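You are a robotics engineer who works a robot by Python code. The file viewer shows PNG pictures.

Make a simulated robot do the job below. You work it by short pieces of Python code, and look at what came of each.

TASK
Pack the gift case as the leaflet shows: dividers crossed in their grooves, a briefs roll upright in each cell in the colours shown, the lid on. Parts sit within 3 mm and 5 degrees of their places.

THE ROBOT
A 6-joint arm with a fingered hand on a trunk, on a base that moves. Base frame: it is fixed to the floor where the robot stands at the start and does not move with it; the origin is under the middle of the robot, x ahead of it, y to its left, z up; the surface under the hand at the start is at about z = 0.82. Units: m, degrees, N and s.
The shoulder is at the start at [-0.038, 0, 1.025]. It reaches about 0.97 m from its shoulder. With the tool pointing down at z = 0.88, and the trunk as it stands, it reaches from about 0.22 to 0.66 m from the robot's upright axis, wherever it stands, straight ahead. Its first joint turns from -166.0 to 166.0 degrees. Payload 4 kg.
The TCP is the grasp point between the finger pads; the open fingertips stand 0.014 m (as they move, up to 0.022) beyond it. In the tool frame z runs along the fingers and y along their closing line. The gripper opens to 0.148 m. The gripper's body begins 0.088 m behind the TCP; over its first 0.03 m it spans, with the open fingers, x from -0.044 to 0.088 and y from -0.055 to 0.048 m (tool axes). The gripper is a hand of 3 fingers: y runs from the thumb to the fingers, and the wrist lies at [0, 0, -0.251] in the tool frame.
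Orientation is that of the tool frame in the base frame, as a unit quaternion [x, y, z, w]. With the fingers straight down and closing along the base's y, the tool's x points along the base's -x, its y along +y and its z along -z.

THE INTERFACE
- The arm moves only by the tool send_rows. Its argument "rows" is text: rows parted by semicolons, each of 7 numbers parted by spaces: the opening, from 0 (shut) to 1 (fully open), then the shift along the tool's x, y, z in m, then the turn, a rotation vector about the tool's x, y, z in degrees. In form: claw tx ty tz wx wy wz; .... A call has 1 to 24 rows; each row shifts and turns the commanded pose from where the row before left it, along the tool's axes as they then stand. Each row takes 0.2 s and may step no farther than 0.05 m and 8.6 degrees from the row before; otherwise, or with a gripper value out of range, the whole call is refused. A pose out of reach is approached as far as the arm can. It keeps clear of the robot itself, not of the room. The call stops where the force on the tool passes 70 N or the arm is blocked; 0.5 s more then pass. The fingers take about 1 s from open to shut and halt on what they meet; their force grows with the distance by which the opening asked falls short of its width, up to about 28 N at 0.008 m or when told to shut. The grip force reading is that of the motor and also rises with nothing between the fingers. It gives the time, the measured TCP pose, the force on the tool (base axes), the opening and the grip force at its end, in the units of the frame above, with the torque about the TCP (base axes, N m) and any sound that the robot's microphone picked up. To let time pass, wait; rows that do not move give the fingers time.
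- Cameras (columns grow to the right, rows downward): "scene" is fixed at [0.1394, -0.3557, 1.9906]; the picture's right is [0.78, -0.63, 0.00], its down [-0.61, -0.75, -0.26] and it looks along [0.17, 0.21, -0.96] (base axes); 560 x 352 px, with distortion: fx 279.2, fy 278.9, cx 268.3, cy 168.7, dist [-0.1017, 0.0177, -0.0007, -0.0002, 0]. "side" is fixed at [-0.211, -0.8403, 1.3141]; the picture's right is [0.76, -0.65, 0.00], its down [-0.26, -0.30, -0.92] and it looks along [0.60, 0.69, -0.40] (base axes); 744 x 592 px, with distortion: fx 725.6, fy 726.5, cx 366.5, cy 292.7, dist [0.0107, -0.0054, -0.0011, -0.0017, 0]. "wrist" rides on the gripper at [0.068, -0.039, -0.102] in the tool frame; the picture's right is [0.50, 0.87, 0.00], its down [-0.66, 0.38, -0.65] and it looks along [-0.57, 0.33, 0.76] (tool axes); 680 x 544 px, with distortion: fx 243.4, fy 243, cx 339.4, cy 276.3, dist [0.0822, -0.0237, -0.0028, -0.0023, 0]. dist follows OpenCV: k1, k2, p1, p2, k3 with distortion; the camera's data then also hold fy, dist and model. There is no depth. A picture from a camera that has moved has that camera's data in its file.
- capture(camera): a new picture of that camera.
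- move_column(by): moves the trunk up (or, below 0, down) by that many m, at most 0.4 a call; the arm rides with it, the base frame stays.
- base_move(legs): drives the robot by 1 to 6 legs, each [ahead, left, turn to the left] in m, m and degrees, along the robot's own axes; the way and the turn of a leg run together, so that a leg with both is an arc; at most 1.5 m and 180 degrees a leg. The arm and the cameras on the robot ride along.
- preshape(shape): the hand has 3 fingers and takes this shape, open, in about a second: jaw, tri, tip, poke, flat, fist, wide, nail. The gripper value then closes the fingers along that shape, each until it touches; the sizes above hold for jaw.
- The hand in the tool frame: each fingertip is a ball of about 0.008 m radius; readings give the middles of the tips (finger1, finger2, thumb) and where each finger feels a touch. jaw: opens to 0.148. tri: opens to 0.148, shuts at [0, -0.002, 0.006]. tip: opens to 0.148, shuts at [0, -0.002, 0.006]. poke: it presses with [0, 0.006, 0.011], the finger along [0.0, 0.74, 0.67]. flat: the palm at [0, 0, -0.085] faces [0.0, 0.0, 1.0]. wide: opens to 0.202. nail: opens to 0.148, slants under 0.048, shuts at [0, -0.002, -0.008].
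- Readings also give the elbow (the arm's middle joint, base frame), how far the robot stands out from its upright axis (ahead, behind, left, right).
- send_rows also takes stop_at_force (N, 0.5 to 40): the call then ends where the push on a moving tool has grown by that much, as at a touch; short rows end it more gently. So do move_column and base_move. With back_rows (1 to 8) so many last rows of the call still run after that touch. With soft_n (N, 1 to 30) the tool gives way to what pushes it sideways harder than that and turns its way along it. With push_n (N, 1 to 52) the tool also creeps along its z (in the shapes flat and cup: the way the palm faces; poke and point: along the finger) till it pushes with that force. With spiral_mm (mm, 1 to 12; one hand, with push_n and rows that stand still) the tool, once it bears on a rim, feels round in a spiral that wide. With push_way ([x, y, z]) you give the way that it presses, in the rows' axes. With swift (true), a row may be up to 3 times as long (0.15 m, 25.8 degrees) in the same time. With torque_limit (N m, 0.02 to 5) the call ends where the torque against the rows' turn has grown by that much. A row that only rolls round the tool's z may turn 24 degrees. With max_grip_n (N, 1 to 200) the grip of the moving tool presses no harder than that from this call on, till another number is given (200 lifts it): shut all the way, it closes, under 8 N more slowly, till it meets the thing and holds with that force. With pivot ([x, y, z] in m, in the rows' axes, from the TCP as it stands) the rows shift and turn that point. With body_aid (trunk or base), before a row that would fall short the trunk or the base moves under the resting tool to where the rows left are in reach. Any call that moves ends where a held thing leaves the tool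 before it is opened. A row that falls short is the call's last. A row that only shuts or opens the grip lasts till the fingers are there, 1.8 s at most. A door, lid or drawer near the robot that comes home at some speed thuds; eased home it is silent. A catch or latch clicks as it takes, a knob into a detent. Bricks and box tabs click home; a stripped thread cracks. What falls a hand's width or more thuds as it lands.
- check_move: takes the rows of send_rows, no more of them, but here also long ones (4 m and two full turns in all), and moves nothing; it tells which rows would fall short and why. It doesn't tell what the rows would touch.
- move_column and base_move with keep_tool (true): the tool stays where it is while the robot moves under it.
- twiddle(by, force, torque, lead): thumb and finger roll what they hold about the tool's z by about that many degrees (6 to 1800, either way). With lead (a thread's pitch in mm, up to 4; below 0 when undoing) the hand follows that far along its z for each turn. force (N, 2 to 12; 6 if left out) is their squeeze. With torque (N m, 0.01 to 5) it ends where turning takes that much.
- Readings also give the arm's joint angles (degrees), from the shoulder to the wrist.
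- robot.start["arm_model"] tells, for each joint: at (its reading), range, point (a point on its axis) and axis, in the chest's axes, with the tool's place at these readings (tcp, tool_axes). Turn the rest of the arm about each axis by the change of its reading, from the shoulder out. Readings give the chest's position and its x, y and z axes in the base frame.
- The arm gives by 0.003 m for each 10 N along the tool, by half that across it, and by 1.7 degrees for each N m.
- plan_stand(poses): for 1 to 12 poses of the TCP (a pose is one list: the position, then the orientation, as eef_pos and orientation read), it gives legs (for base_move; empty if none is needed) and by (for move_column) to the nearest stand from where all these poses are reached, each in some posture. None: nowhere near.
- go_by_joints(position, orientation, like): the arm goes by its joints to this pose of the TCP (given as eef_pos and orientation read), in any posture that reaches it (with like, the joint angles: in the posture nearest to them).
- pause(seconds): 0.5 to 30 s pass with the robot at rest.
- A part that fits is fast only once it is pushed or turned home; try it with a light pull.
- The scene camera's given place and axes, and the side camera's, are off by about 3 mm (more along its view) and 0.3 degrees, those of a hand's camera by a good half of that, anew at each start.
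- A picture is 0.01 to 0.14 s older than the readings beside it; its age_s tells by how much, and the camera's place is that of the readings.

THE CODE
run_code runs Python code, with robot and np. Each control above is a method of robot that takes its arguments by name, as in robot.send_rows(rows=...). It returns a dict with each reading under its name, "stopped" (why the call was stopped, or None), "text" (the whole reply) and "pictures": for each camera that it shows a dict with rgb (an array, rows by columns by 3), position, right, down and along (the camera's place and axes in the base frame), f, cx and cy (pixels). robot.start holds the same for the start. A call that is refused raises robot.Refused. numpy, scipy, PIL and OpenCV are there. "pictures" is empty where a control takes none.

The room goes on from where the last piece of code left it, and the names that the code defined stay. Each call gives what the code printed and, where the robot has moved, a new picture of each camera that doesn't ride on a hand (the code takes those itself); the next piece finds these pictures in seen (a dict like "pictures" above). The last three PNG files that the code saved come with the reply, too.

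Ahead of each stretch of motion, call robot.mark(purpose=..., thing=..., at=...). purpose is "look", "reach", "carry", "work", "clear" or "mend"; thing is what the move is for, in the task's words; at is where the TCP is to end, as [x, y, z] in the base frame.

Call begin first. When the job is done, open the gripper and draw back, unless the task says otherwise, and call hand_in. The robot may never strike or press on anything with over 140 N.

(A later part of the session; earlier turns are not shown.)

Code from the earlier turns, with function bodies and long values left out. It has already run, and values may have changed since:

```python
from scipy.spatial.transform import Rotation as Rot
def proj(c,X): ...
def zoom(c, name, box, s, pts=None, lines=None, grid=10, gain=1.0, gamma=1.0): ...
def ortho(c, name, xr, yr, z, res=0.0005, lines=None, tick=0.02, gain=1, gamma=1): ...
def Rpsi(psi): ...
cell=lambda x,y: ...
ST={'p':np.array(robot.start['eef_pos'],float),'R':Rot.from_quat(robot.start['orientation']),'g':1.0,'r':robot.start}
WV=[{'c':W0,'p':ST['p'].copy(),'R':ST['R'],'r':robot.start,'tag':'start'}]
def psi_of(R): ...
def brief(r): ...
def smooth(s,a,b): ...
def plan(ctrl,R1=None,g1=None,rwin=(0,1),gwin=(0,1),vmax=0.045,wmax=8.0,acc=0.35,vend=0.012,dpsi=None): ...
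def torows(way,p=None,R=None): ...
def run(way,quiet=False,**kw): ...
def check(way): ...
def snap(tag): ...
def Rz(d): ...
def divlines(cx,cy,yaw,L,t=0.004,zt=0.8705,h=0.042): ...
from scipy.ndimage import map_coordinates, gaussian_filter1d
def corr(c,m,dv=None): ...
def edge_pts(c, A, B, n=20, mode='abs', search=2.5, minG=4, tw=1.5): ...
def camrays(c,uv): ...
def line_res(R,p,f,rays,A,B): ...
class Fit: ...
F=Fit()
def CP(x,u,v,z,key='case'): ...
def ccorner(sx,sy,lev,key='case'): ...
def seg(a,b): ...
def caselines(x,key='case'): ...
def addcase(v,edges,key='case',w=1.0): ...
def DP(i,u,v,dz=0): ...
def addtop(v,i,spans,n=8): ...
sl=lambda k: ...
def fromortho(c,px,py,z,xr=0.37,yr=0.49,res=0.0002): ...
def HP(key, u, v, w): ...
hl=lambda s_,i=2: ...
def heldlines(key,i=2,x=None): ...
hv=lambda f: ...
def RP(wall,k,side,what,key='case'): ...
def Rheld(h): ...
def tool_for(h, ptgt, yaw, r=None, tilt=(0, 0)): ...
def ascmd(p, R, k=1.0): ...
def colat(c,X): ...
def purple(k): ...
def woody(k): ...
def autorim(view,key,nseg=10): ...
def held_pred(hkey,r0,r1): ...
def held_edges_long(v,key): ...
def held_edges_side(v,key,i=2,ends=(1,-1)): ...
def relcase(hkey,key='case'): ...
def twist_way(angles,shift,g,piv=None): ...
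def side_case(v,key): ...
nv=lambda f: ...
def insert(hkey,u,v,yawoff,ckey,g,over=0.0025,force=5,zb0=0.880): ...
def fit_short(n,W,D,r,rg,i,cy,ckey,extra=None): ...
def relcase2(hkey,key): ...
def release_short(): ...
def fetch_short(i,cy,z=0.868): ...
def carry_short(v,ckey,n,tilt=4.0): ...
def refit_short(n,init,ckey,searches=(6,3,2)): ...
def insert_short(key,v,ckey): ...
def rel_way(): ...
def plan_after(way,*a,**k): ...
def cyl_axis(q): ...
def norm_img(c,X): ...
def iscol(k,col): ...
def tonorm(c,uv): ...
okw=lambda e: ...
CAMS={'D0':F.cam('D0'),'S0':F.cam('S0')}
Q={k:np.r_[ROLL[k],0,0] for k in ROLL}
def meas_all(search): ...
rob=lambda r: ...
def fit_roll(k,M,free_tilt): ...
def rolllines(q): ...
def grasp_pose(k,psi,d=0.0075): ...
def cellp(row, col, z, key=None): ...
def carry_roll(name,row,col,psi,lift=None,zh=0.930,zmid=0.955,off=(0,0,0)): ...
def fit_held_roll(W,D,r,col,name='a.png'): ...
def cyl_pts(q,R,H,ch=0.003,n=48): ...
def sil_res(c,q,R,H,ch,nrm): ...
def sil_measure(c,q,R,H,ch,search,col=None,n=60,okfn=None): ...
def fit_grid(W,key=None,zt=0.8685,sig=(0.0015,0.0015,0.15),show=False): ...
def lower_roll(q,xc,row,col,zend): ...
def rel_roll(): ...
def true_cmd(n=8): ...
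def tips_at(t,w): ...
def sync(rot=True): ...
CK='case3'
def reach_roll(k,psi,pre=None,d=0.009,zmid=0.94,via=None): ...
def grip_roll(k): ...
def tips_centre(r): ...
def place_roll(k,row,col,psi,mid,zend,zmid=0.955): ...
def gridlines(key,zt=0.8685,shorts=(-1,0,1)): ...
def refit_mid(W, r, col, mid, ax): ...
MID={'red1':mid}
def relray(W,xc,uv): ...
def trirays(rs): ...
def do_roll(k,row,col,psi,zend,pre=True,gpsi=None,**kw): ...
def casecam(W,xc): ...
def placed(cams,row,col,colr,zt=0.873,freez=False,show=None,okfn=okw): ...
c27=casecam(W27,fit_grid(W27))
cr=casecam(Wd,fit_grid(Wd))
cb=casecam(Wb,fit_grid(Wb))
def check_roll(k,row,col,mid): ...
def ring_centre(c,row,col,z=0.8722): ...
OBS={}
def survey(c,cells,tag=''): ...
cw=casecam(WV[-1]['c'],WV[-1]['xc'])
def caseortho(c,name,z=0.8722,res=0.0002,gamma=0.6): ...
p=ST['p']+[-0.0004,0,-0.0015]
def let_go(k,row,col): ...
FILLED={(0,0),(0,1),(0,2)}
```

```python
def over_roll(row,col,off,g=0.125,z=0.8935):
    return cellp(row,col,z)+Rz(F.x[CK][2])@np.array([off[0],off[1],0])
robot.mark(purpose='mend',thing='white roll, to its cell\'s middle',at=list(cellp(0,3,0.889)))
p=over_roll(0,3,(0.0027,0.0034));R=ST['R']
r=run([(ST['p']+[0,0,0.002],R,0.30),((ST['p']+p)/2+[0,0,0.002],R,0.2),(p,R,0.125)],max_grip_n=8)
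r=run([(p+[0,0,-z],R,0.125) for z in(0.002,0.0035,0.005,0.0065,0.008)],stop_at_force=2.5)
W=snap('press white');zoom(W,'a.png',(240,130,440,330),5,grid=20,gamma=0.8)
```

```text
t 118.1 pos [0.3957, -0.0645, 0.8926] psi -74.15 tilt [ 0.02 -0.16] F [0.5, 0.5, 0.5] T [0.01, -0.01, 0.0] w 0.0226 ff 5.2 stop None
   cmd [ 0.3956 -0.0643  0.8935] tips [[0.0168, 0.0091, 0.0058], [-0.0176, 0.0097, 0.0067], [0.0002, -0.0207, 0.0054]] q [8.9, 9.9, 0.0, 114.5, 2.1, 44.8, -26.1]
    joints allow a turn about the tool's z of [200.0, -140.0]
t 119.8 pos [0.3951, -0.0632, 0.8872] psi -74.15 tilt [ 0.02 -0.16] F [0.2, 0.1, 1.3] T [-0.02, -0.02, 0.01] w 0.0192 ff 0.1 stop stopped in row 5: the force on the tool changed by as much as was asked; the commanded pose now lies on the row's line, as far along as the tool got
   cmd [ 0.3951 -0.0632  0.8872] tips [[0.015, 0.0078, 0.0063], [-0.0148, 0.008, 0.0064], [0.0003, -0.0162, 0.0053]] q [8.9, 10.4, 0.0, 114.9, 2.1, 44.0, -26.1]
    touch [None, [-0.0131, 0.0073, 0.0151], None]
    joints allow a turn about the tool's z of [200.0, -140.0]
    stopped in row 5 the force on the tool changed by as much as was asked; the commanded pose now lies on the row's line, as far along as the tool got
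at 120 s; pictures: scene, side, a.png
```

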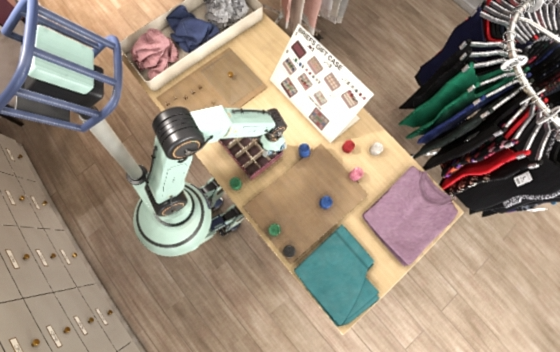

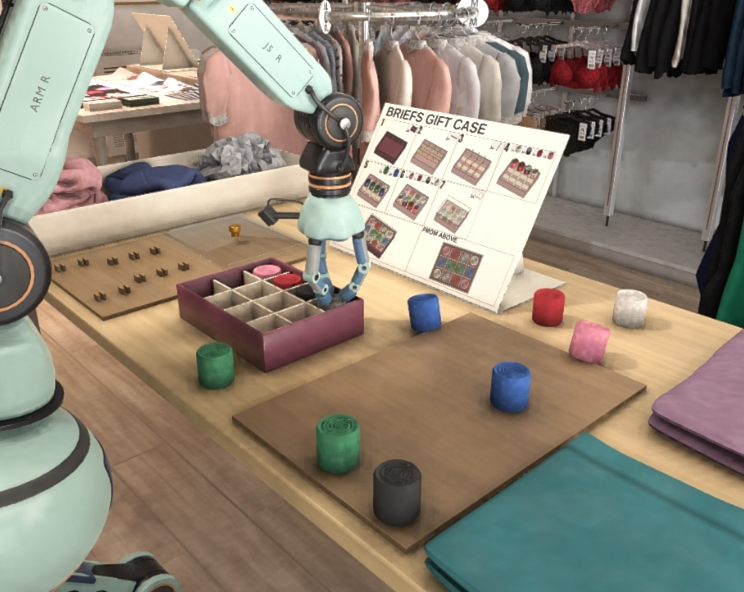

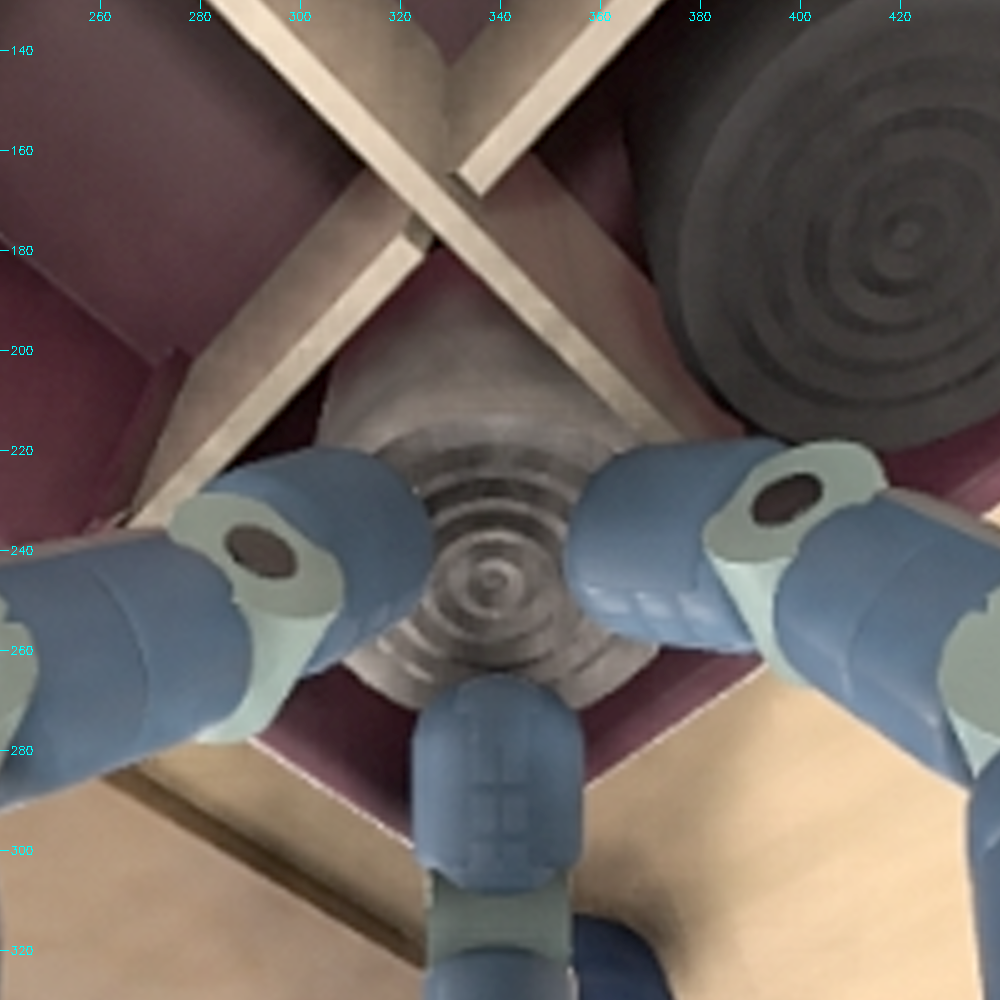

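```python
def spot(W,row,col,xc=None,z=0.8722,rmax=0.0075):
    xc=fit_grid(W) if xc is None else xc;c=casecam(W,xc)
    c0=np.array([(1-row)*0.0567,(1.5-col)*0.0567]);img=np.asarray(c['rgb']).astype(np.float32).mean(2)
    rr=np.arange(0.0006,rmax,0.0002);tt=np.linspace(0,2*np.pi,48,endpoint=False)
    def score(o):
        X=np.stack([c0[0]+o[0]+rr[:,None]*np.cos(tt),c0[1]+o[1]+rr[:,None]*np.sin(tt),np.full((len(rr),len(tt)),z)],-1);uv=proj(c,X)
        I=np.log(map_coordinates(img,[uv[...,1],uv[...,0]],order=1)+8);I=I-gaussian_filter1d(I,6,axis=0)
        I=np.clip(I,-0.08,0.08);return (I.mean(1)**2).sum()/(I**2).mean(1).sum()
    g=np.arange(-0.0051,0.0052,0.0003);S=np.array([[score((a,b)) for b in g] for a in g]);i,j=np.unravel_index(S.argmax(),S.shape)
    o=np.array([g[i],g[j]]);print('ring centre',np.round(o*1000,1),'score %.2f'%S.max(),'px',proj(c,np.r_[c0+o,z]));return o
o=spot(WV[-1]['c'],0,3)
sync(rot=True)
p=ST['p'].copy();R=ST['R'];dv=-Rz(F.x[CK][2])@np.r_[o,0]
r=run([(p+[0,0,-0.001],R,0.125),(p+dv*0.33+[0,0,-0.001],R,0.125),(p+dv*0.66+[0,0,-0.001],R,0.125),(p+dv+[0,0,-0.001],R,0.125)])
W=snap('slid white');zoom(W,'a.png',(240,130,440,330),5,grid=20,gamma=0.8);o=spot(W,0,3)
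```

```text
grid [0.3357 0.0158 0.8453] d [ 0.0006 -0.0007  0.0653] n 9 res 0.08
ring centre [2.7 3. ] score 0.60 px [337.4296 247.7585]
rot off [ 0.1541  0.0222 -0.0851]
pos off [ 0.4464 -0.8353 -0.0147]
t 120.8 pos [0.3924, -0.0668, 0.8875] psi -74.31 tilt [ 0.18 -0.14] F [0.7, 1.4, 3.9] T [-0.01, 0.0, -0.02] w 0.0182 ff 0.0 stop None
   cmd [ 0.3929 -0.0671  0.8862] tips [[0.014, 0.0093, 0.0066], [-0.015, 0.0091, 0.0066], [0.0003, -0.0162, 0.0053]] q [9.3, 10.2, 0.0, 115.2, 2.3, 43.8, -26.7]
    touch [None, [-0.0141, 0.0082, 0.0149], [0.0019, -0.0178, 0.0149]]
    joints allow a turn about the tool's z of [200.0, -140.0]
grid [0.3348 0.0153 0.8162] d [-0.0003 -0.0012  0.0362] n 8 res 0.07
ring centre [2.7 2.7] score 0.46 px [342.5168 247.3536]
at 121 s; pictures: scene, side, a.png
```

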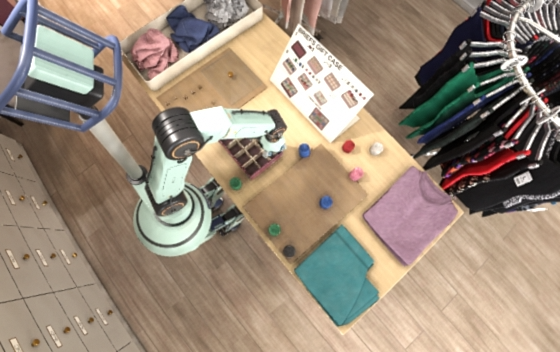

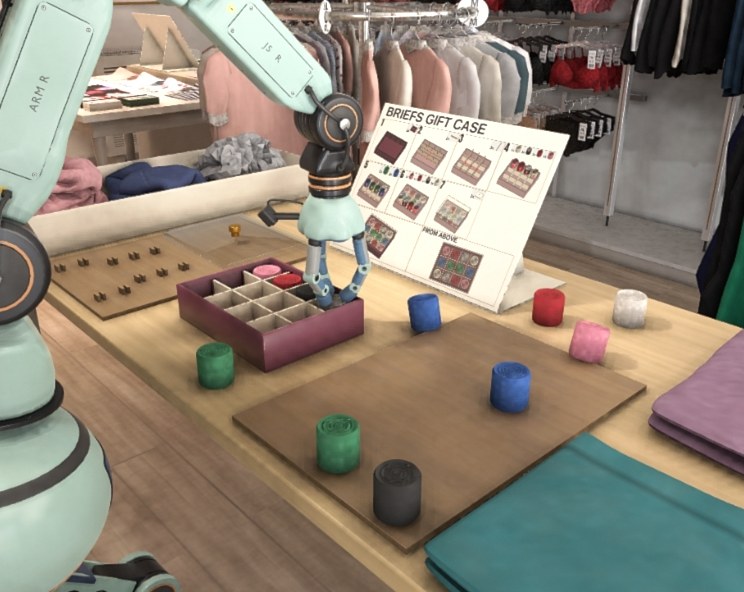

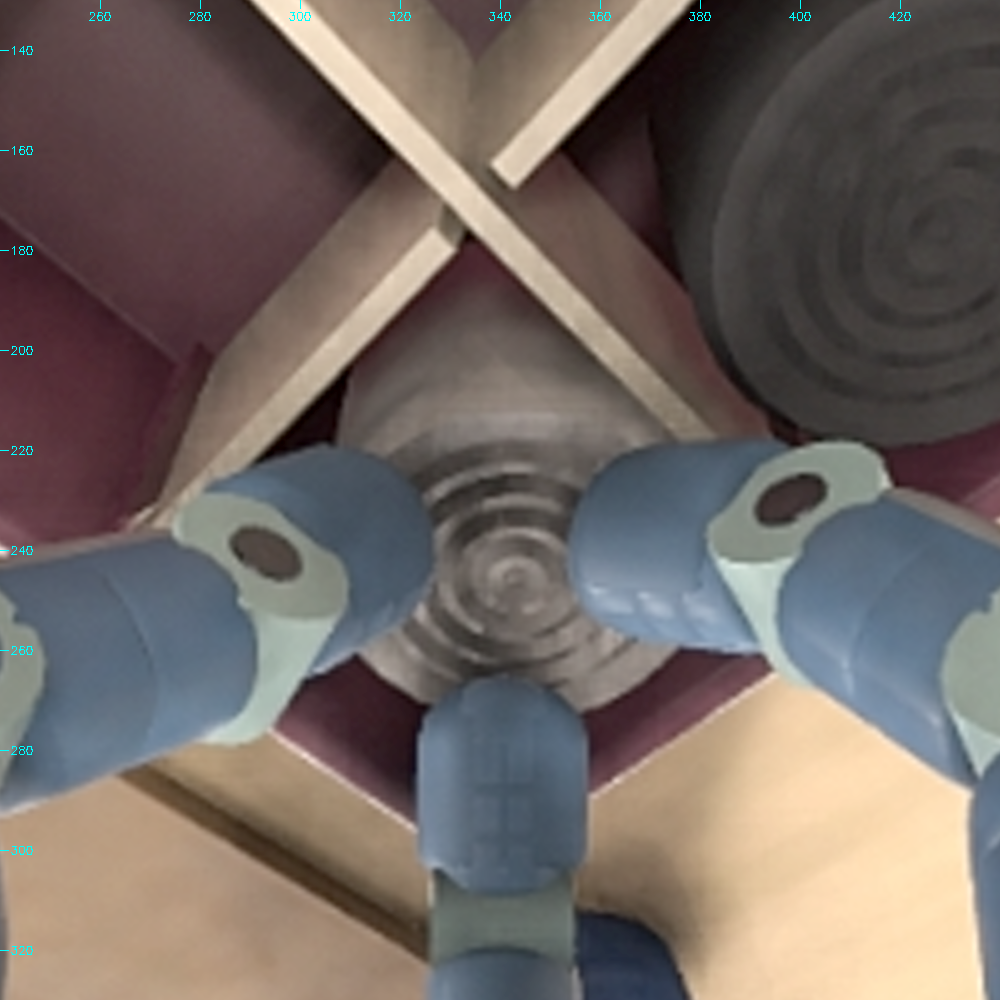

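```python
FA={0:30.,1:150.,2:270.}  # finger directions in the tool frame
def pusher_pose(tip,psi,f,g=0.55,tilt=7.0):
    r_=0.008+g*0.148/2;t=np.array([r_*np.cos(np.radians(FA[f])),r_*np.sin(np.radians(FA[f])),0.006])
    R=Rpsi(psi);d=R.apply(t*[1,1,0]);d/=np.linalg.norm(d)
    R=Rot.from_rotvec(np.cross([0,0,1],d)*np.radians(tilt))*R
    return np.array(tip)-R.apply(t),R
def casept(row,col,o,z,xc=None):
    xc=F.x[CK] if xc is None else xc
    return np.array([xc[0],xc[1],0])+Rz(xc[2])@np.array([(1-row)*0.0567+o[0],(1.5-col)*0.0567+o[1],z])
def ua(a): return np.array([np.cos(np.radians(a)),np.sin(np.radians(a))])
def tip_in_case(f,row,col,xc):
    r=ST['r'];X=np.array(r['eef_pos'])+Rot.from_quat(r['orientation']).apply(r['fingertips'][f])
    return Rz(-xc[2])@(X-[xc[0],xc[1],0])-[(1-row)*0.0567,(1.5-col)*0.0567,0]
F.x['case3']=np.array([0.3352,0.0160,0.82])
o=np.array([0.0027,0.0028]);t0=o+0.0298*ua(72);ZP=0.8793
pA,RA=pusher_pose(casept(0,3,t0,ZP+0.008),-76,0);pB,_=pusher_pose(casept(0,3,t0,ZP),-76,0)
print(pA,pB,[pB+RA.apply([0.0487*np.cos(np.radians(a)),0.0487*np.sin(np.radians(a)),0.006]) for a in FA.values()])
p=ST['p'].copy()
way=plan_after([(p+[0,0,0.006],ST['R'],0.125)],[[p[0],p[1],pA[2]+0.004],pA],RA,0.55,vmax=0.01,wmax=2.5)
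way+=[(pA*0.5+pB*0.5,RA,0.55),(pA*0.15+pB*0.85,RA,0.55),(pB,RA,0.55)]
assert check(way)
r=run(way)
W=snap('pusher white');xc=fit_grid(W);print('tip',tip_in_case(0,0,3,xc));c=casecam(W,xc);survey(c,[(0,2),(0,3)]);zoom(W,'a.png',(160,60,560,360),3,grid=20,gamma=0.8);
```

```text
[ 0.3915 -0.0827  0.8992] [ 0.3915 -0.0827  0.8912] [array([ 0.4046, -0.0369,  0.8793]), array([ 0.4251, -0.1182,  0.8882]), array([ 0.344 , -0.095 ,  0.8882])]
9 rows: every row is in reach
t 123.0 pos [0.3912, -0.0822, 0.8903] psi -75.90 tilt [-1.97 -6.6 ] F [0.0, 0.1, 0.0] T [-0.01, -0.01, 0.01] w 0.0805 ff 0.1 stop None
   cmd [ 0.3915 -0.0827  0.8912] tips [[0.0426, 0.0236, 0.0066], [-0.0421, 0.0237, 0.0052], [0.0002, -0.0483, 0.0067]] q [7.4, 10.6, 0.0, 114.1, -7.7, 45.8, -15.8]
    joints allow a turn about the tool's z of [180.0, -150.0]
grid [0.3347 0.0148 0.8985] d [-0.0005 -0.0012  0.0785] n 11 res 0.13
tip [0.0113 0.0329 0.8779]
 (0, 2) [2.2 1.8] score 0.53 slope [0.47 0.02]
 (0, 3) [2.3 2.9] score 0.44 slope [ 0.47 -0.47]
at 123 s; pictures: scene, side, a.png
```

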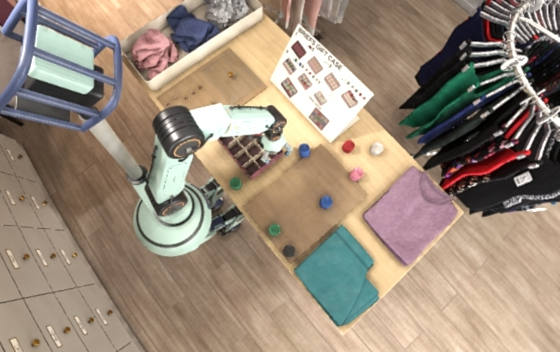

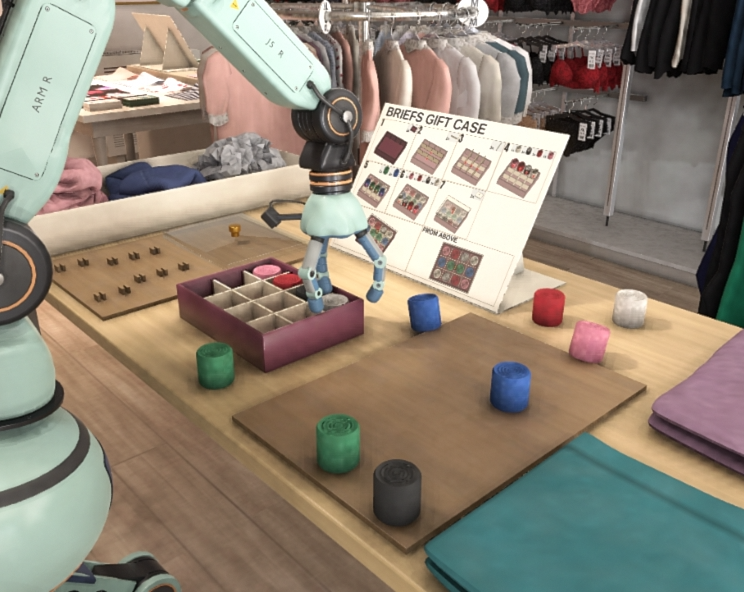

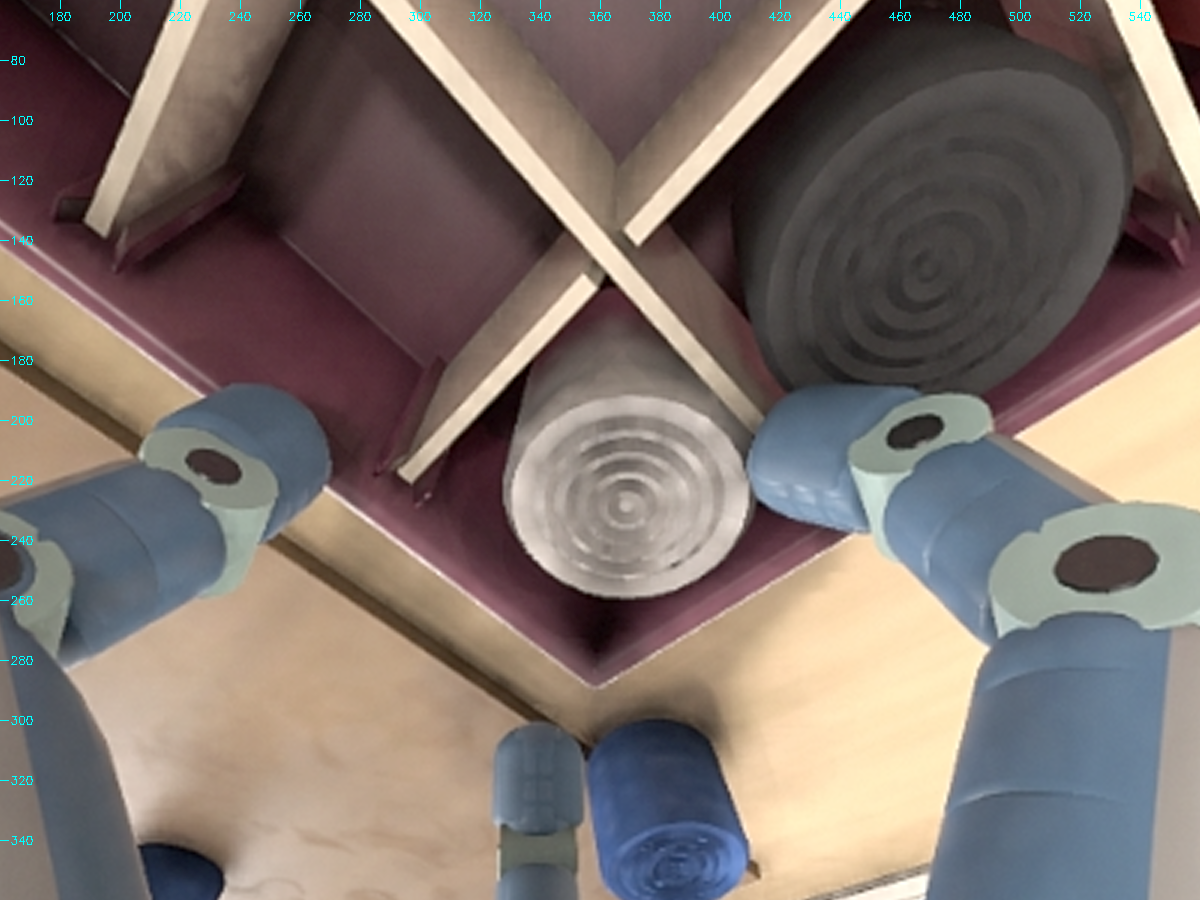

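```python
def shift(dv,n=3):
    p=ST['p'].copy();d=Rz(F.x[CK][2])@np.array(dv,float)
    return run([(p+d*(i+1)/n,ST['R'],ST['g']) for i in range(n)])
def look(row,col,f=None,cells=None):
    W=snap('look');xc=fit_grid(W)
    if f is not None: print('tip',tip_in_case(f,row,col,xc))
    c=casecam(W,xc);survey(c,cells or sorted(FILLED));zoom(W,'a.png',(160,60,560,360),3,grid=20,gamma=0.8);return c
r=shift([-0.003,-0.005,0],4);look(0,3,0);
```

```text
t 124.2 pos [0.3894, -0.0884, 0.891] psi -75.90 tilt [-1.97 -6.6 ] F [-0.3, 0.7, -0.3] T [0.02, -0.02, 0.0] w 0.0808 ff 0.0 stop None
   cmd [ 0.3885 -0.0877  0.8912] tips [[0.0426, 0.0236, 0.0066], [-0.0421, 0.0237, 0.0052], [0.0002, -0.0483, 0.0067]] q [8.3, 10.4, 0.0, 114.5, -7.4, 45.6, -16.9]
    touch [[0.0392, 0.023, 0.0132], None, None]
    joints allow a turn about the tool's z of [190.0, -150.0]
grid [0.3346 0.0153 0.9364] d [-0.0006 -0.0007  0.1164] n 11 res 0.23
tip [0.0095 0.0262 0.8786]
 (0, 2) [2.3 1.7] score 0.55 slope [0.49 0.07]
 (0, 3) [2.2 2.2] score 0.50 slope [ 0.49 -0.42]
at 124 s; pictures: scene, side, a.png
```

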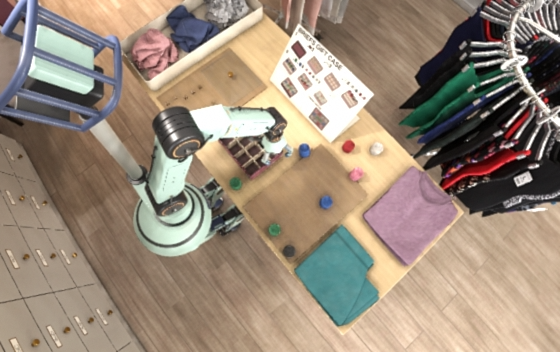

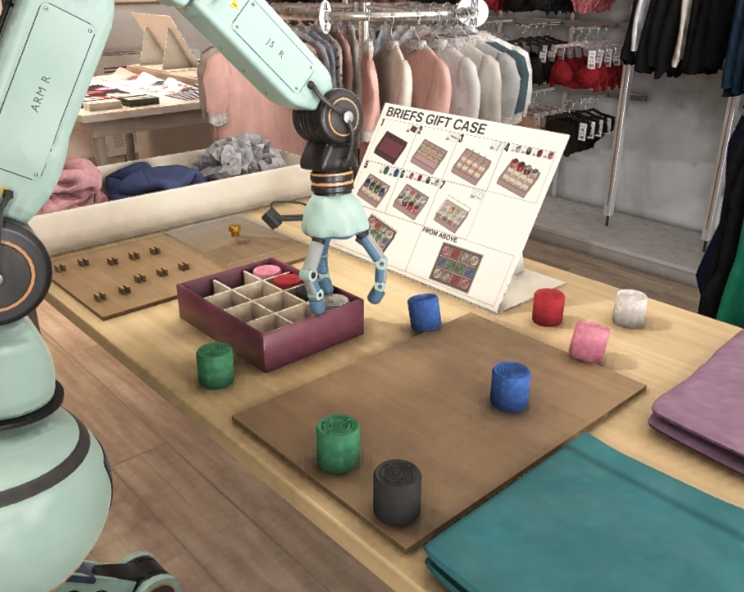

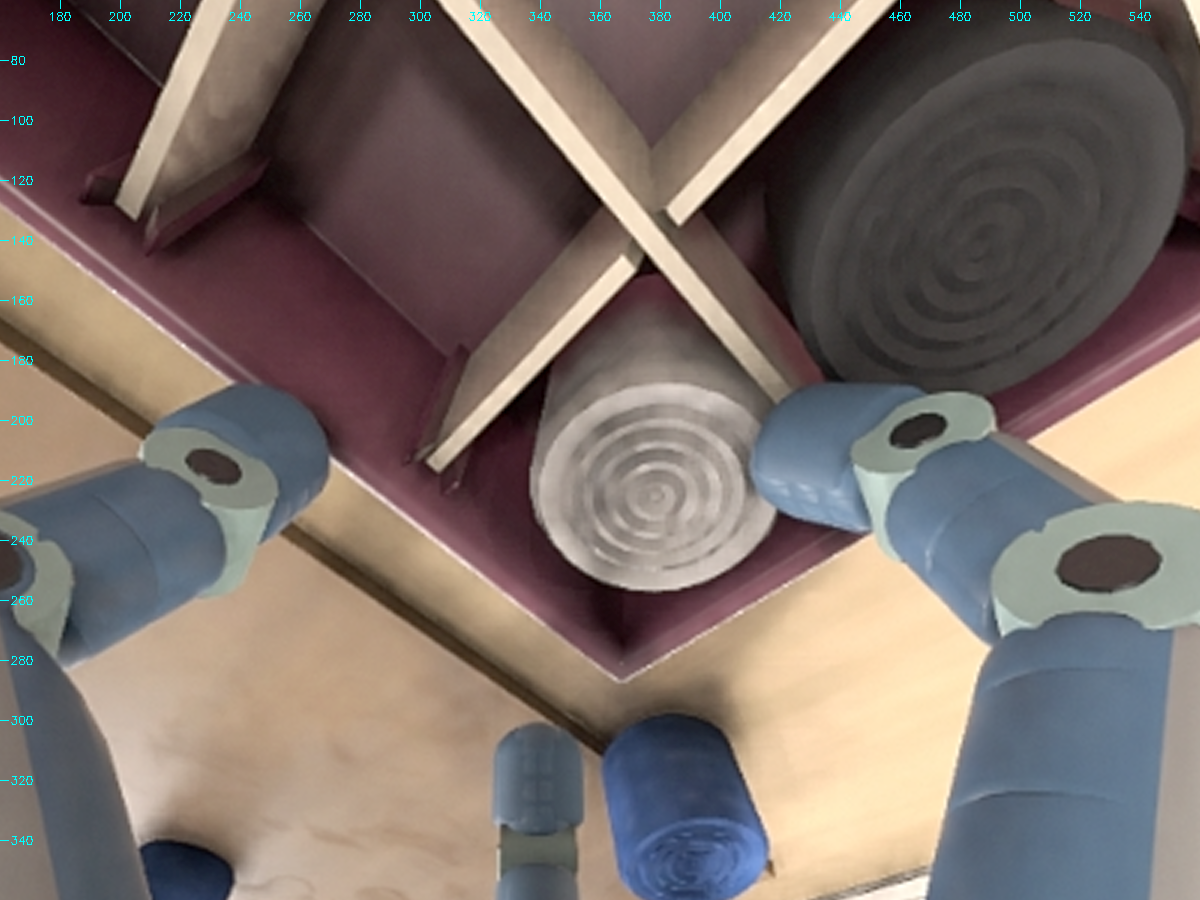

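```python
r=shift([-0.0022,-0.0027,-0.0008],3);look(0,3,0);
```

```text
t 124.9 pos [0.3873, -0.0893, 0.8901] psi -76.00 tilt [-1.9 -6.5] F [0.5, 0.8, 2.0] T [0.09, 0.0, -0.04] w 0.081 ff 0.0 stop None
   cmd [ 0.3864 -0.0905  0.8904] tips [[0.0415, 0.0251, 0.0065], [-0.0421, 0.0237, 0.0052], [0.0002, -0.0483, 0.0067]] q [8.6, 10.3, 0.0, 114.8, -7.3, 45.2, -17.3]
    touch [[0.0402, 0.0247, 0.0115], None, None]
    joints allow a turn about the tool's z of [190.0, -150.0]
grid [0.3351 0.0161 0.7211] d [-0.0001  0.0001 -0.0989] n 9 res 0.23
tip [0.0089 0.024  0.8779]
 (0, 2) [2.8 2.2] score 0.58 slope [0.51 0.09]
 (0, 3) [2.2 0.6] score 0.48 slope [ 0.51 -0.41]
at 125 s; pictures: scene, side, a.png
```

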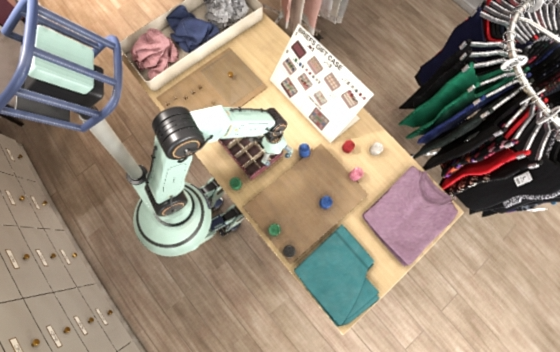

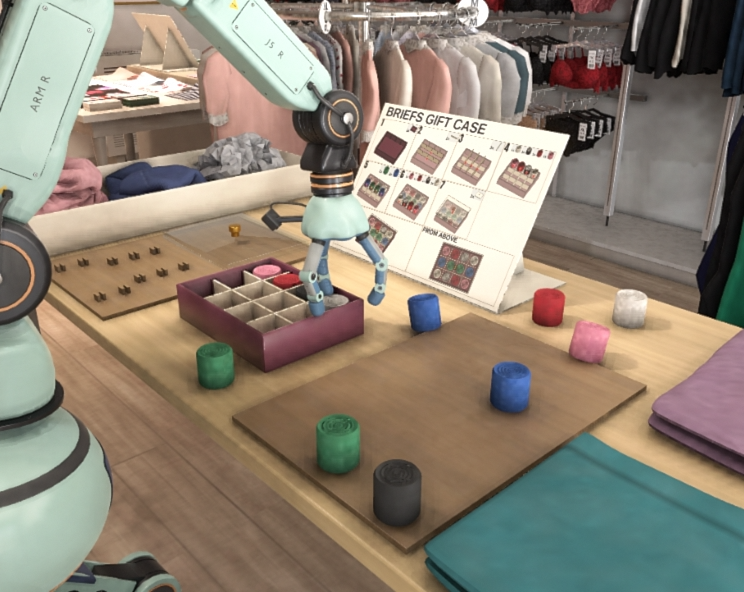

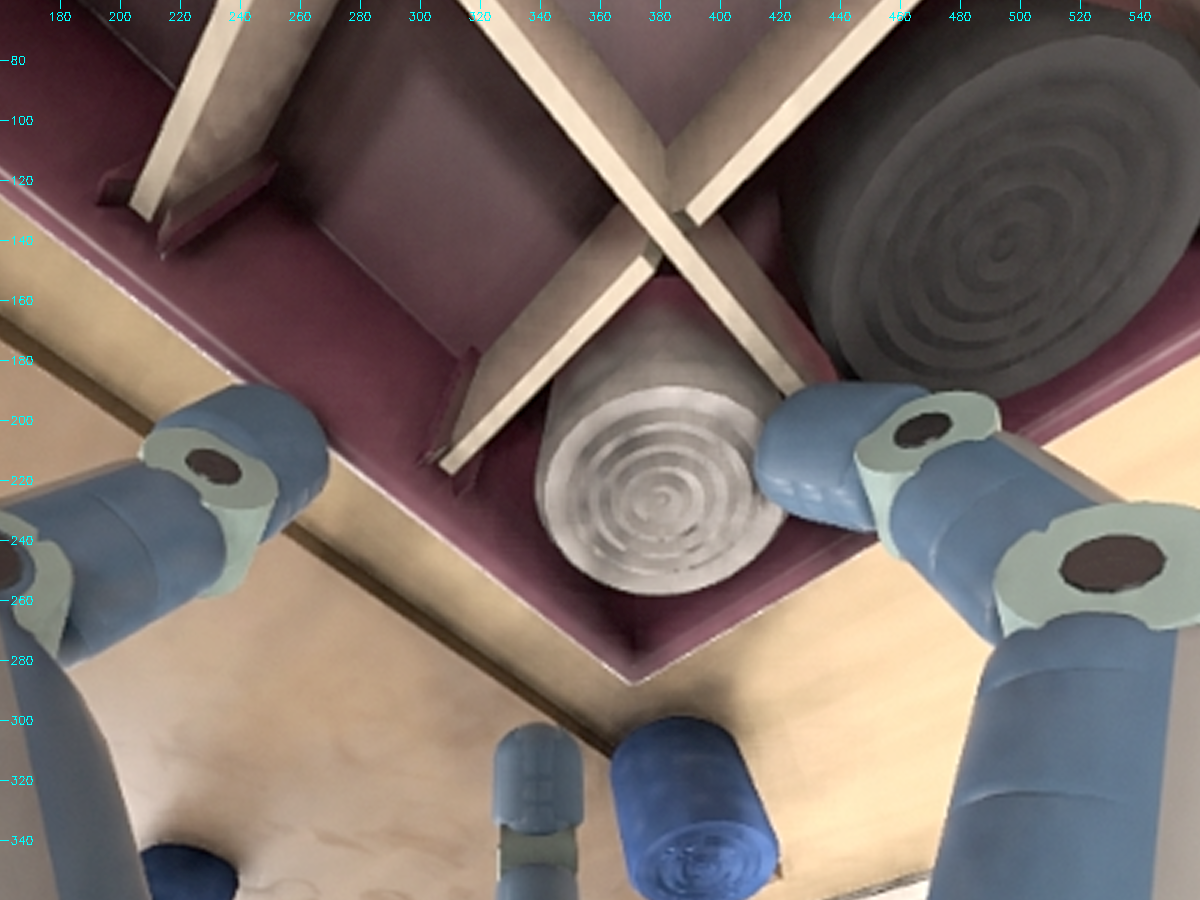

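```python
def edge_push(row,col,t0,t1,psi,f,name,zp=0.8786,g=0.55,tilt=7.0,zt=0.010):
    pA,RA=pusher_pose(casept(row,col,t0,zp+zt),psi,f,g,tilt);pB,_=pusher_pose(casept(row,col,t0,zp),psi,f,g,tilt);pC,_=pusher_pose(casept(row,col,t1,zp),psi,f,g,tilt)
    robot.mark(purpose='mend',thing=name+' roll, to its cell\'s middle',at=list(pC))
    p=ST['p'].copy();zz=max(pA[2]+0.004,p[2]+0.004)
    way=plan([[p[0],p[1],zz],[pA[0],pA[1],zz],pA],RA,g,rwin=(0.1,0.9),gwin=(0.1,0.8),vmax=0.025,wmax=7,acc=0.4)
    way+=[(pA*0.45+pB*0.55,RA,g),(pA*0.12+pB*0.88,RA,g),(pB,RA,g)]+[(pB+(pC-pB)*s,RA,g) for s in(0.25,0.5,0.72,0.9,1.0)]
    assert check(way);return run(way)
r=edge_push(0,2,(0.011,0.0288),(0.0062,0.0232),-76,0,'black');look(0,2,0);
```

```text
13 rows: every row is in reach
t 127.8 pos [0.3845, -0.0341, 0.8911] psi -75.74 tilt [-1.78 -6.74] F [0.3, 0.7, 3.3] T [-0.04, -0.08, -0.01] w 0.0811 ff 0.1 stop None
   cmd [ 0.385  -0.034   0.8905] tips [[0.0428, 0.0249, 0.0059], [-0.0424, 0.025, 0.0063], [0.0002, -0.0483, 0.0067]] q [0.7, 9.4, 0.0, 116.2, -9.2, 45.7, -8.1]
    touch [[0.0396, 0.023, 0.0121], [-0.0399, 0.029, 0.0144], None]
    joints allow a turn about the tool's z of [180.0, -160.0]
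grid [0.3352 0.0145 0.7555] d [ 0.     -0.0015 -0.0645] n 15 res 0.18
tip [0.006  0.0254 0.8792]
 (0, 1) [-1.   1.7] score 0.65 slope [0.5  0.09]
 (0, 2) [ 1.1 -0.8] score 0.48 slope [ 0.52 -0.43]
 (0, 3) [1.  1.9] score 0.45 slope [ 0.52 -0.91]
at 128 s; pictures: scene, side, a.png
```

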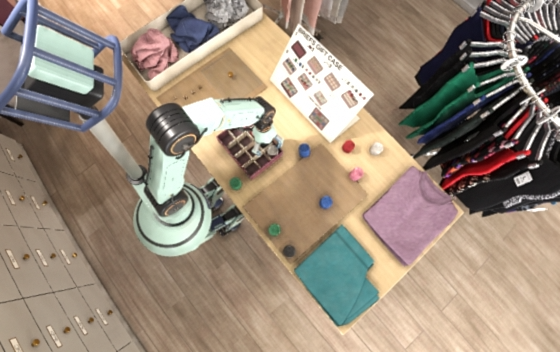

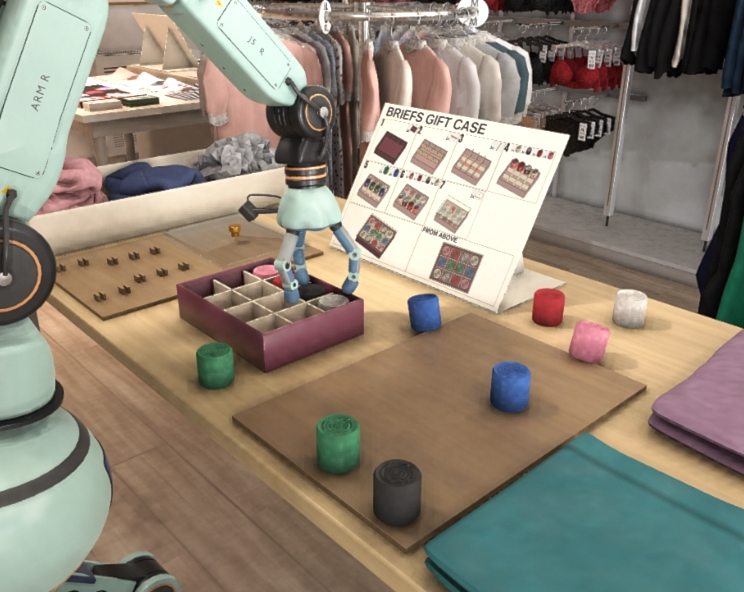

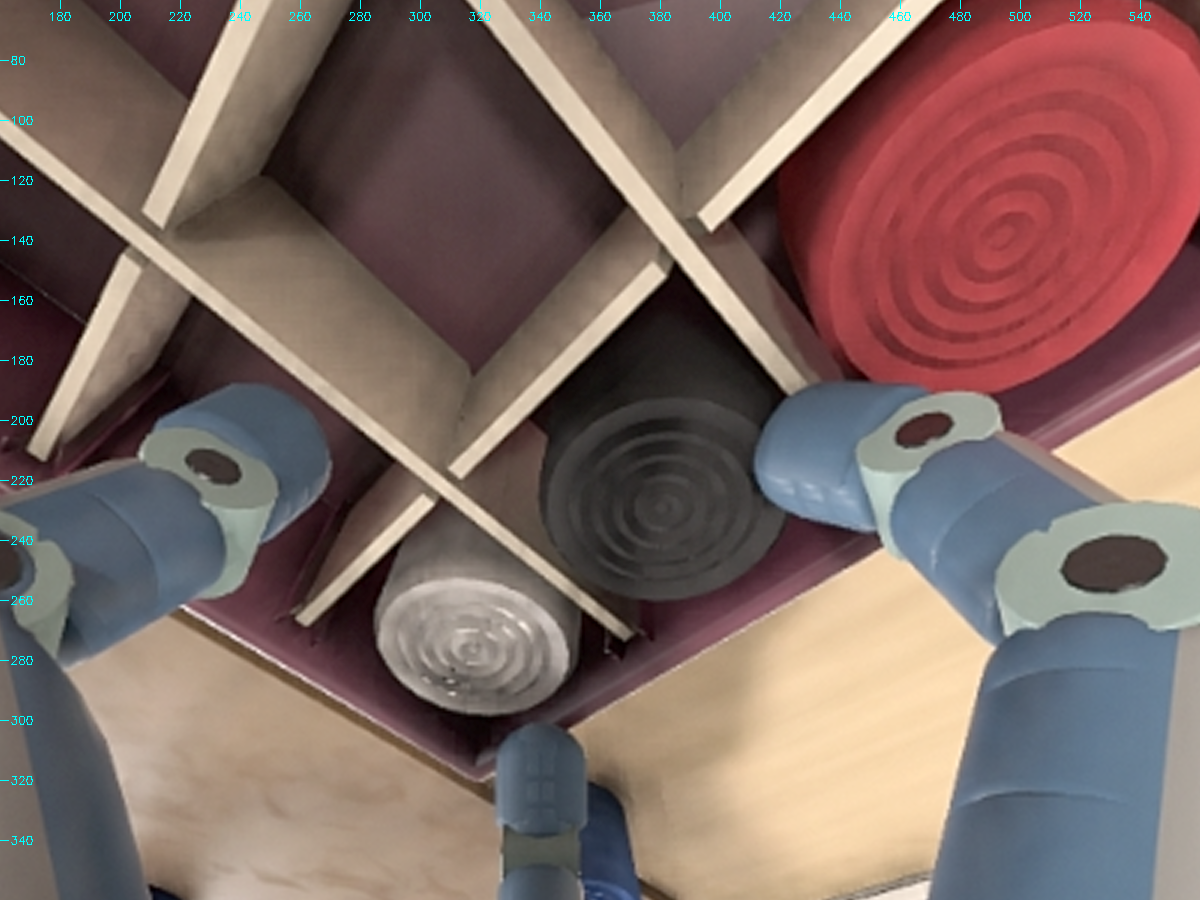

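```python
F.x['case3']=np.array([0.3351,0.0154,0.8])
p=ST['p'].copy()
def edge_push(row,col,t0,t1,psi,f,name,zp=0.8786,g=0.55,tilt=8.0,zt=0.010,up=0.012):
    pA,RA=pusher_pose(casept(row,col,t0,zp+zt),psi,f,g,tilt);pB,_=pusher_pose(casept(row,col,t0,zp),psi,f,g,tilt);pC,_=pusher_pose(casept(row,col,t1,zp),psi,f,g,tilt)
    robot.mark(purpose='mend',thing=name+' roll, to its cell\'s middle',at=list(pC))
    p=ST['p'].copy();zz=max(pA[2]+0.004,p[2]+up)
    way=plan([[p[0],p[1],zz-0.002],[p[0],p[1],zz],[pA[0],pA[1],zz],pA],RA,g,rwin=(0.15,0.9),gwin=(0.1,0.8),vmax=0.03,wmax=7,acc=0.4)
    way+=[(pA*0.45+pB*0.55,RA,g),(pA*0.12+pB*0.88,RA,g),(pB,RA,g)]+[(pB+(pC-pB)*s,RA,g) for s in(0.25,0.5,0.72,0.9,1.0)]
    assert check(way);return run(way)
r=edge_push(0,0,np.array([-0.0026,-0.0017])+0.0285*ua(210),0.025*ua(210),-62,2,'pink',up=0.02);look(0,0,2);
```

```text
16 rows: every row is in reach
t 131.1 pos [0.4107, 0.1105, 0.8909] psi -61.88 tilt [6.94 3.57] F [0.1, 0.1, 0.3] T [-0.02, 0.05, -0.02] w 0.0813 ff 0.1 stop None
   cmd [0.411  0.1107 0.8913] tips [[0.0413, 0.0231, 0.0058], [-0.042, 0.0244, 0.0059], [-0.0005, -0.0496, 0.0053]] q [-13.6, 9.3, 0.0, 116.6, -1.2, 36.0, -13.9]
    joints allow a turn about the tool's z of [180.0, -160.0]
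grid [0.3349 0.0159 0.6416] d [-0.0002  0.0005 -0.1584] n 14 res 0.09
tip [-0.0225 -0.0141  0.8789]
 (0, 0) [ 0.8 -0.6] score 0.45 slope [ 0.52 -0.4 ]
 (0, 1) [0.7 3.3] score 0.36 slope [ 0.52 -0.86]
at 131 s; pictures: scene, side, a.png
```

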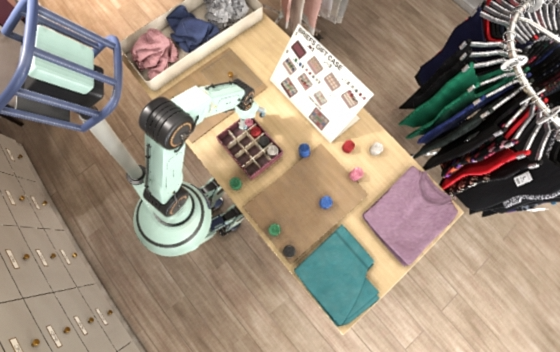

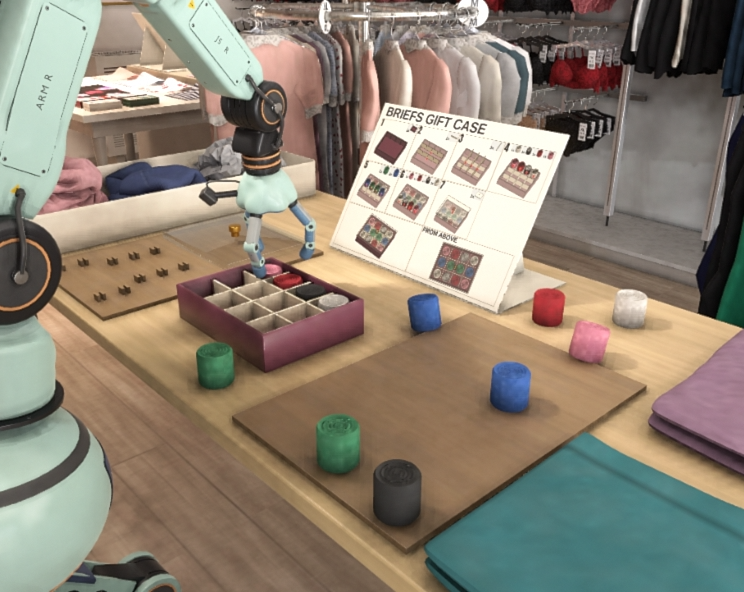

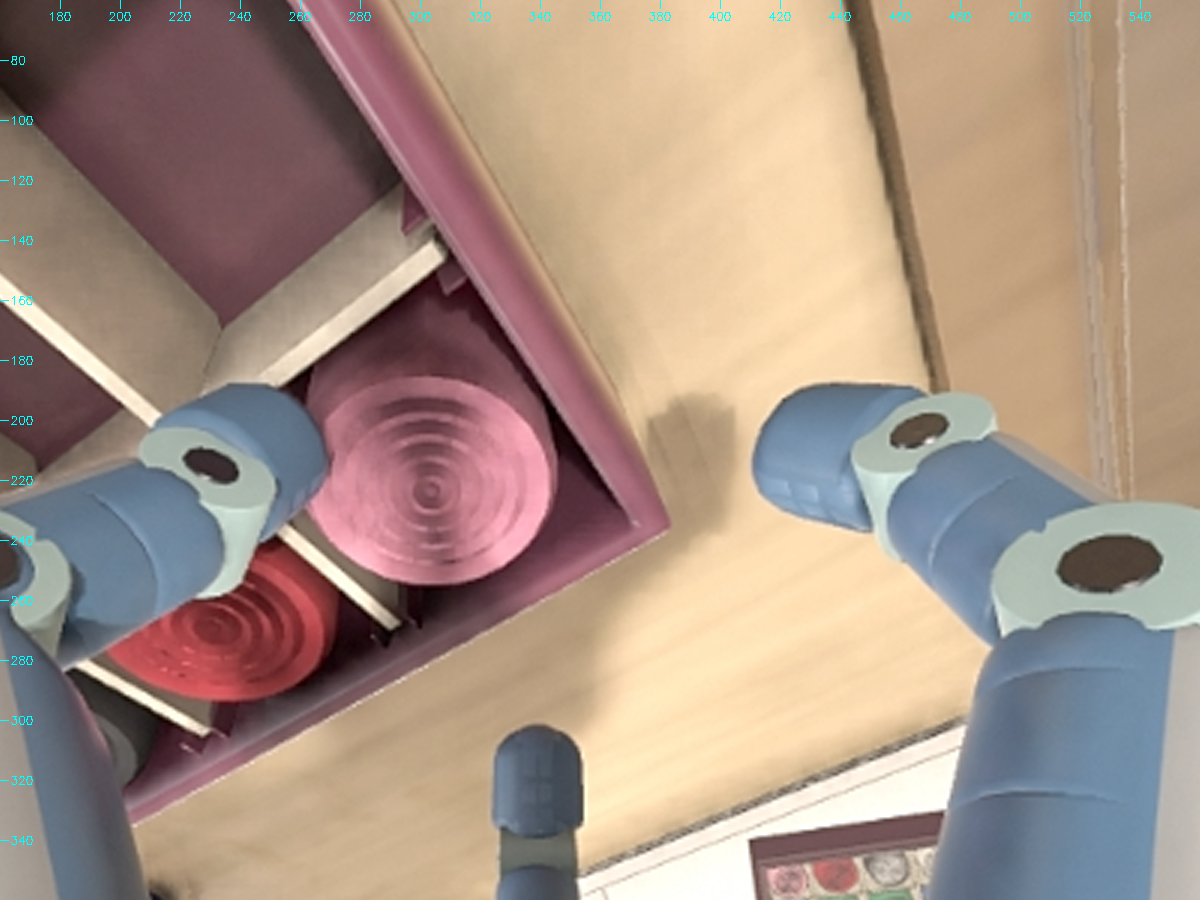

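```python
RD=[0.0233,0.0485,0.0045]
for i,w in enumerate(WV):
    if i>=23 and w['tag'].startswith(('grip','down','pink1 over','pink1 rel','look')): CAMS['V%d'%i]=corr(w['c'],F.x['wm'])
def refit(k,views=None,searches=(4,2.5)):
    for s_ in searches:
        M={}
        for v,c in CAMS.items():
            if views and v not in views: continue
            uv=sil_measure(c,Q[k],*RD,s_*(0.6 if v=='S0' else 1),k[:-1],n=16 if v=='S0' else 50,okfn=okw if v[0] in'WV' else None)
            if len(uv)>=12: M[k,v]=(uv,tonorm(c,uv))
        fit_roll(k,M,k in('blue1','pink2'))
    print(k,Q[k],{v:(len(M[kk,v][0]),round(float(np.std(sil_res(CAMS[v],Q[k],*RD,M[kk,v][1]))),1)) for kk,v in M})
for k in['blue1','blue2','green1','green2','black2','red2','pink2','white2']: refit(k)
```

```text
blue1 [ 0.5061 -0.1425  0.8696  0.5994 12.8227] {'D0': (47, 0.5), 'S0': (15, 0.9), 'W0': (50, 0.3), 'W3': (25, 0.3), 'W4': (25, 0.3), 'W11': (43, 0.3), 'W23': (23, 0.3), 'V23': (30, 0.3), 'V25': (29, 0.5), 'V29': (25, 0.6), 'V31': (22, 0.6), 'V32': (22, 0.2), 'V37': (31, 0.2), 'V38': (36, 1.0), 'V39': (17, 0.2)}
blue2 [ 0.4261 -0.3754  0.8739 -0.1261  0.0489] {'D0': (50, 0.5), 'S0': (15, 0.9), 'W3': (17, 0.3), 'W4': (20, 0.5), 'W23': (13, 0.1), 'V26': (43, 0.9), 'V28': (17, 0.2), 'V29': (17, 0.1), 'V30': (23, 0.3), 'V40': (20, 0.5)}
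green1 [ 0.1864 -0.078   0.8652 -0.1592 -0.1585] {'D0': (49, 0.6), 'S0': (16, 0.7), 'W3': (31, 0.3), 'W4': (47, 0.6), 'W11': (35, 0.2), 'Ws3': (26, 0.5), 'W12': (48, 1.0), 'W16': (30, 0.5), 'V23': (38, 0.5), 'V25': (25, 0.6)}
green2 [ 0.1923 -0.3276  0.8739 -0.0195  0.1066] {'D0': (48, 0.7), 'S0': (15, 0.7), 'W3': (50, 0.3), 'W4': (50, 0.7), 'W11': (29, 0.1), 'W12': (41, 0.7), 'V27': (36, 0.5), 'V29': (28, 0.4), 'V30': (17, 1.0)}
black2 [ 0.1847 -0.4287  0.8741  0.1228 -0.0228] {'D0': (44, 0.6), 'S0': (14, 0.7), 'W3': (31, 0.1), 'W4': (34, 0.6), 'W11': (18, 0.1), 'W12': (24, 0.6), 'V27': (20, 0.6), 'V29': (16, 0.5), 'V30': (16, 0.8)}
red2 [ 0.6697 -0.2559  0.866  -0.2293  0.105 ] {'D0': (50, 0.5), 'S0': (12, 0.8), 'W0': (42, 0.1), 'W3': (33, 0.2), 'W11': (27, 0.2), 'W23': (28, 0.3), 'V23': (16, 0.1), 'V25': (15, 0.4), 'V26': (13, 0.2), 'V28': (32, 0.7), 'V29': (22, 0.5), 'V30': (42, 0.2), 'V31': (17, 0.1), 'V32': (17, 0.3), 'V37': (34, 0.2), 'V38': (35, 0.7), 'V39': (18, 0.2), 'V40': (16, 0.5)}
pink2 [ 0.6158 -0.3673  0.8697 15.3092  0.0326] {'D0': (46, 0.4), 'V31': (18, 0.6), 'V32': (17, 0.3), 'V37': (13, 0.5), 'V38': (13, 0.5), 'V39': (25, 0.6)}
white2 [ 0.7586 -0.3419  0.8667 -0.1256  0.0051] {'D0': (46, 0.8), 'W23': (31, 0.7), 'V28': (42, 0.3), 'V30': (20, 0.3)}
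at 131 s; pictures: none, as the robot has not moved
```

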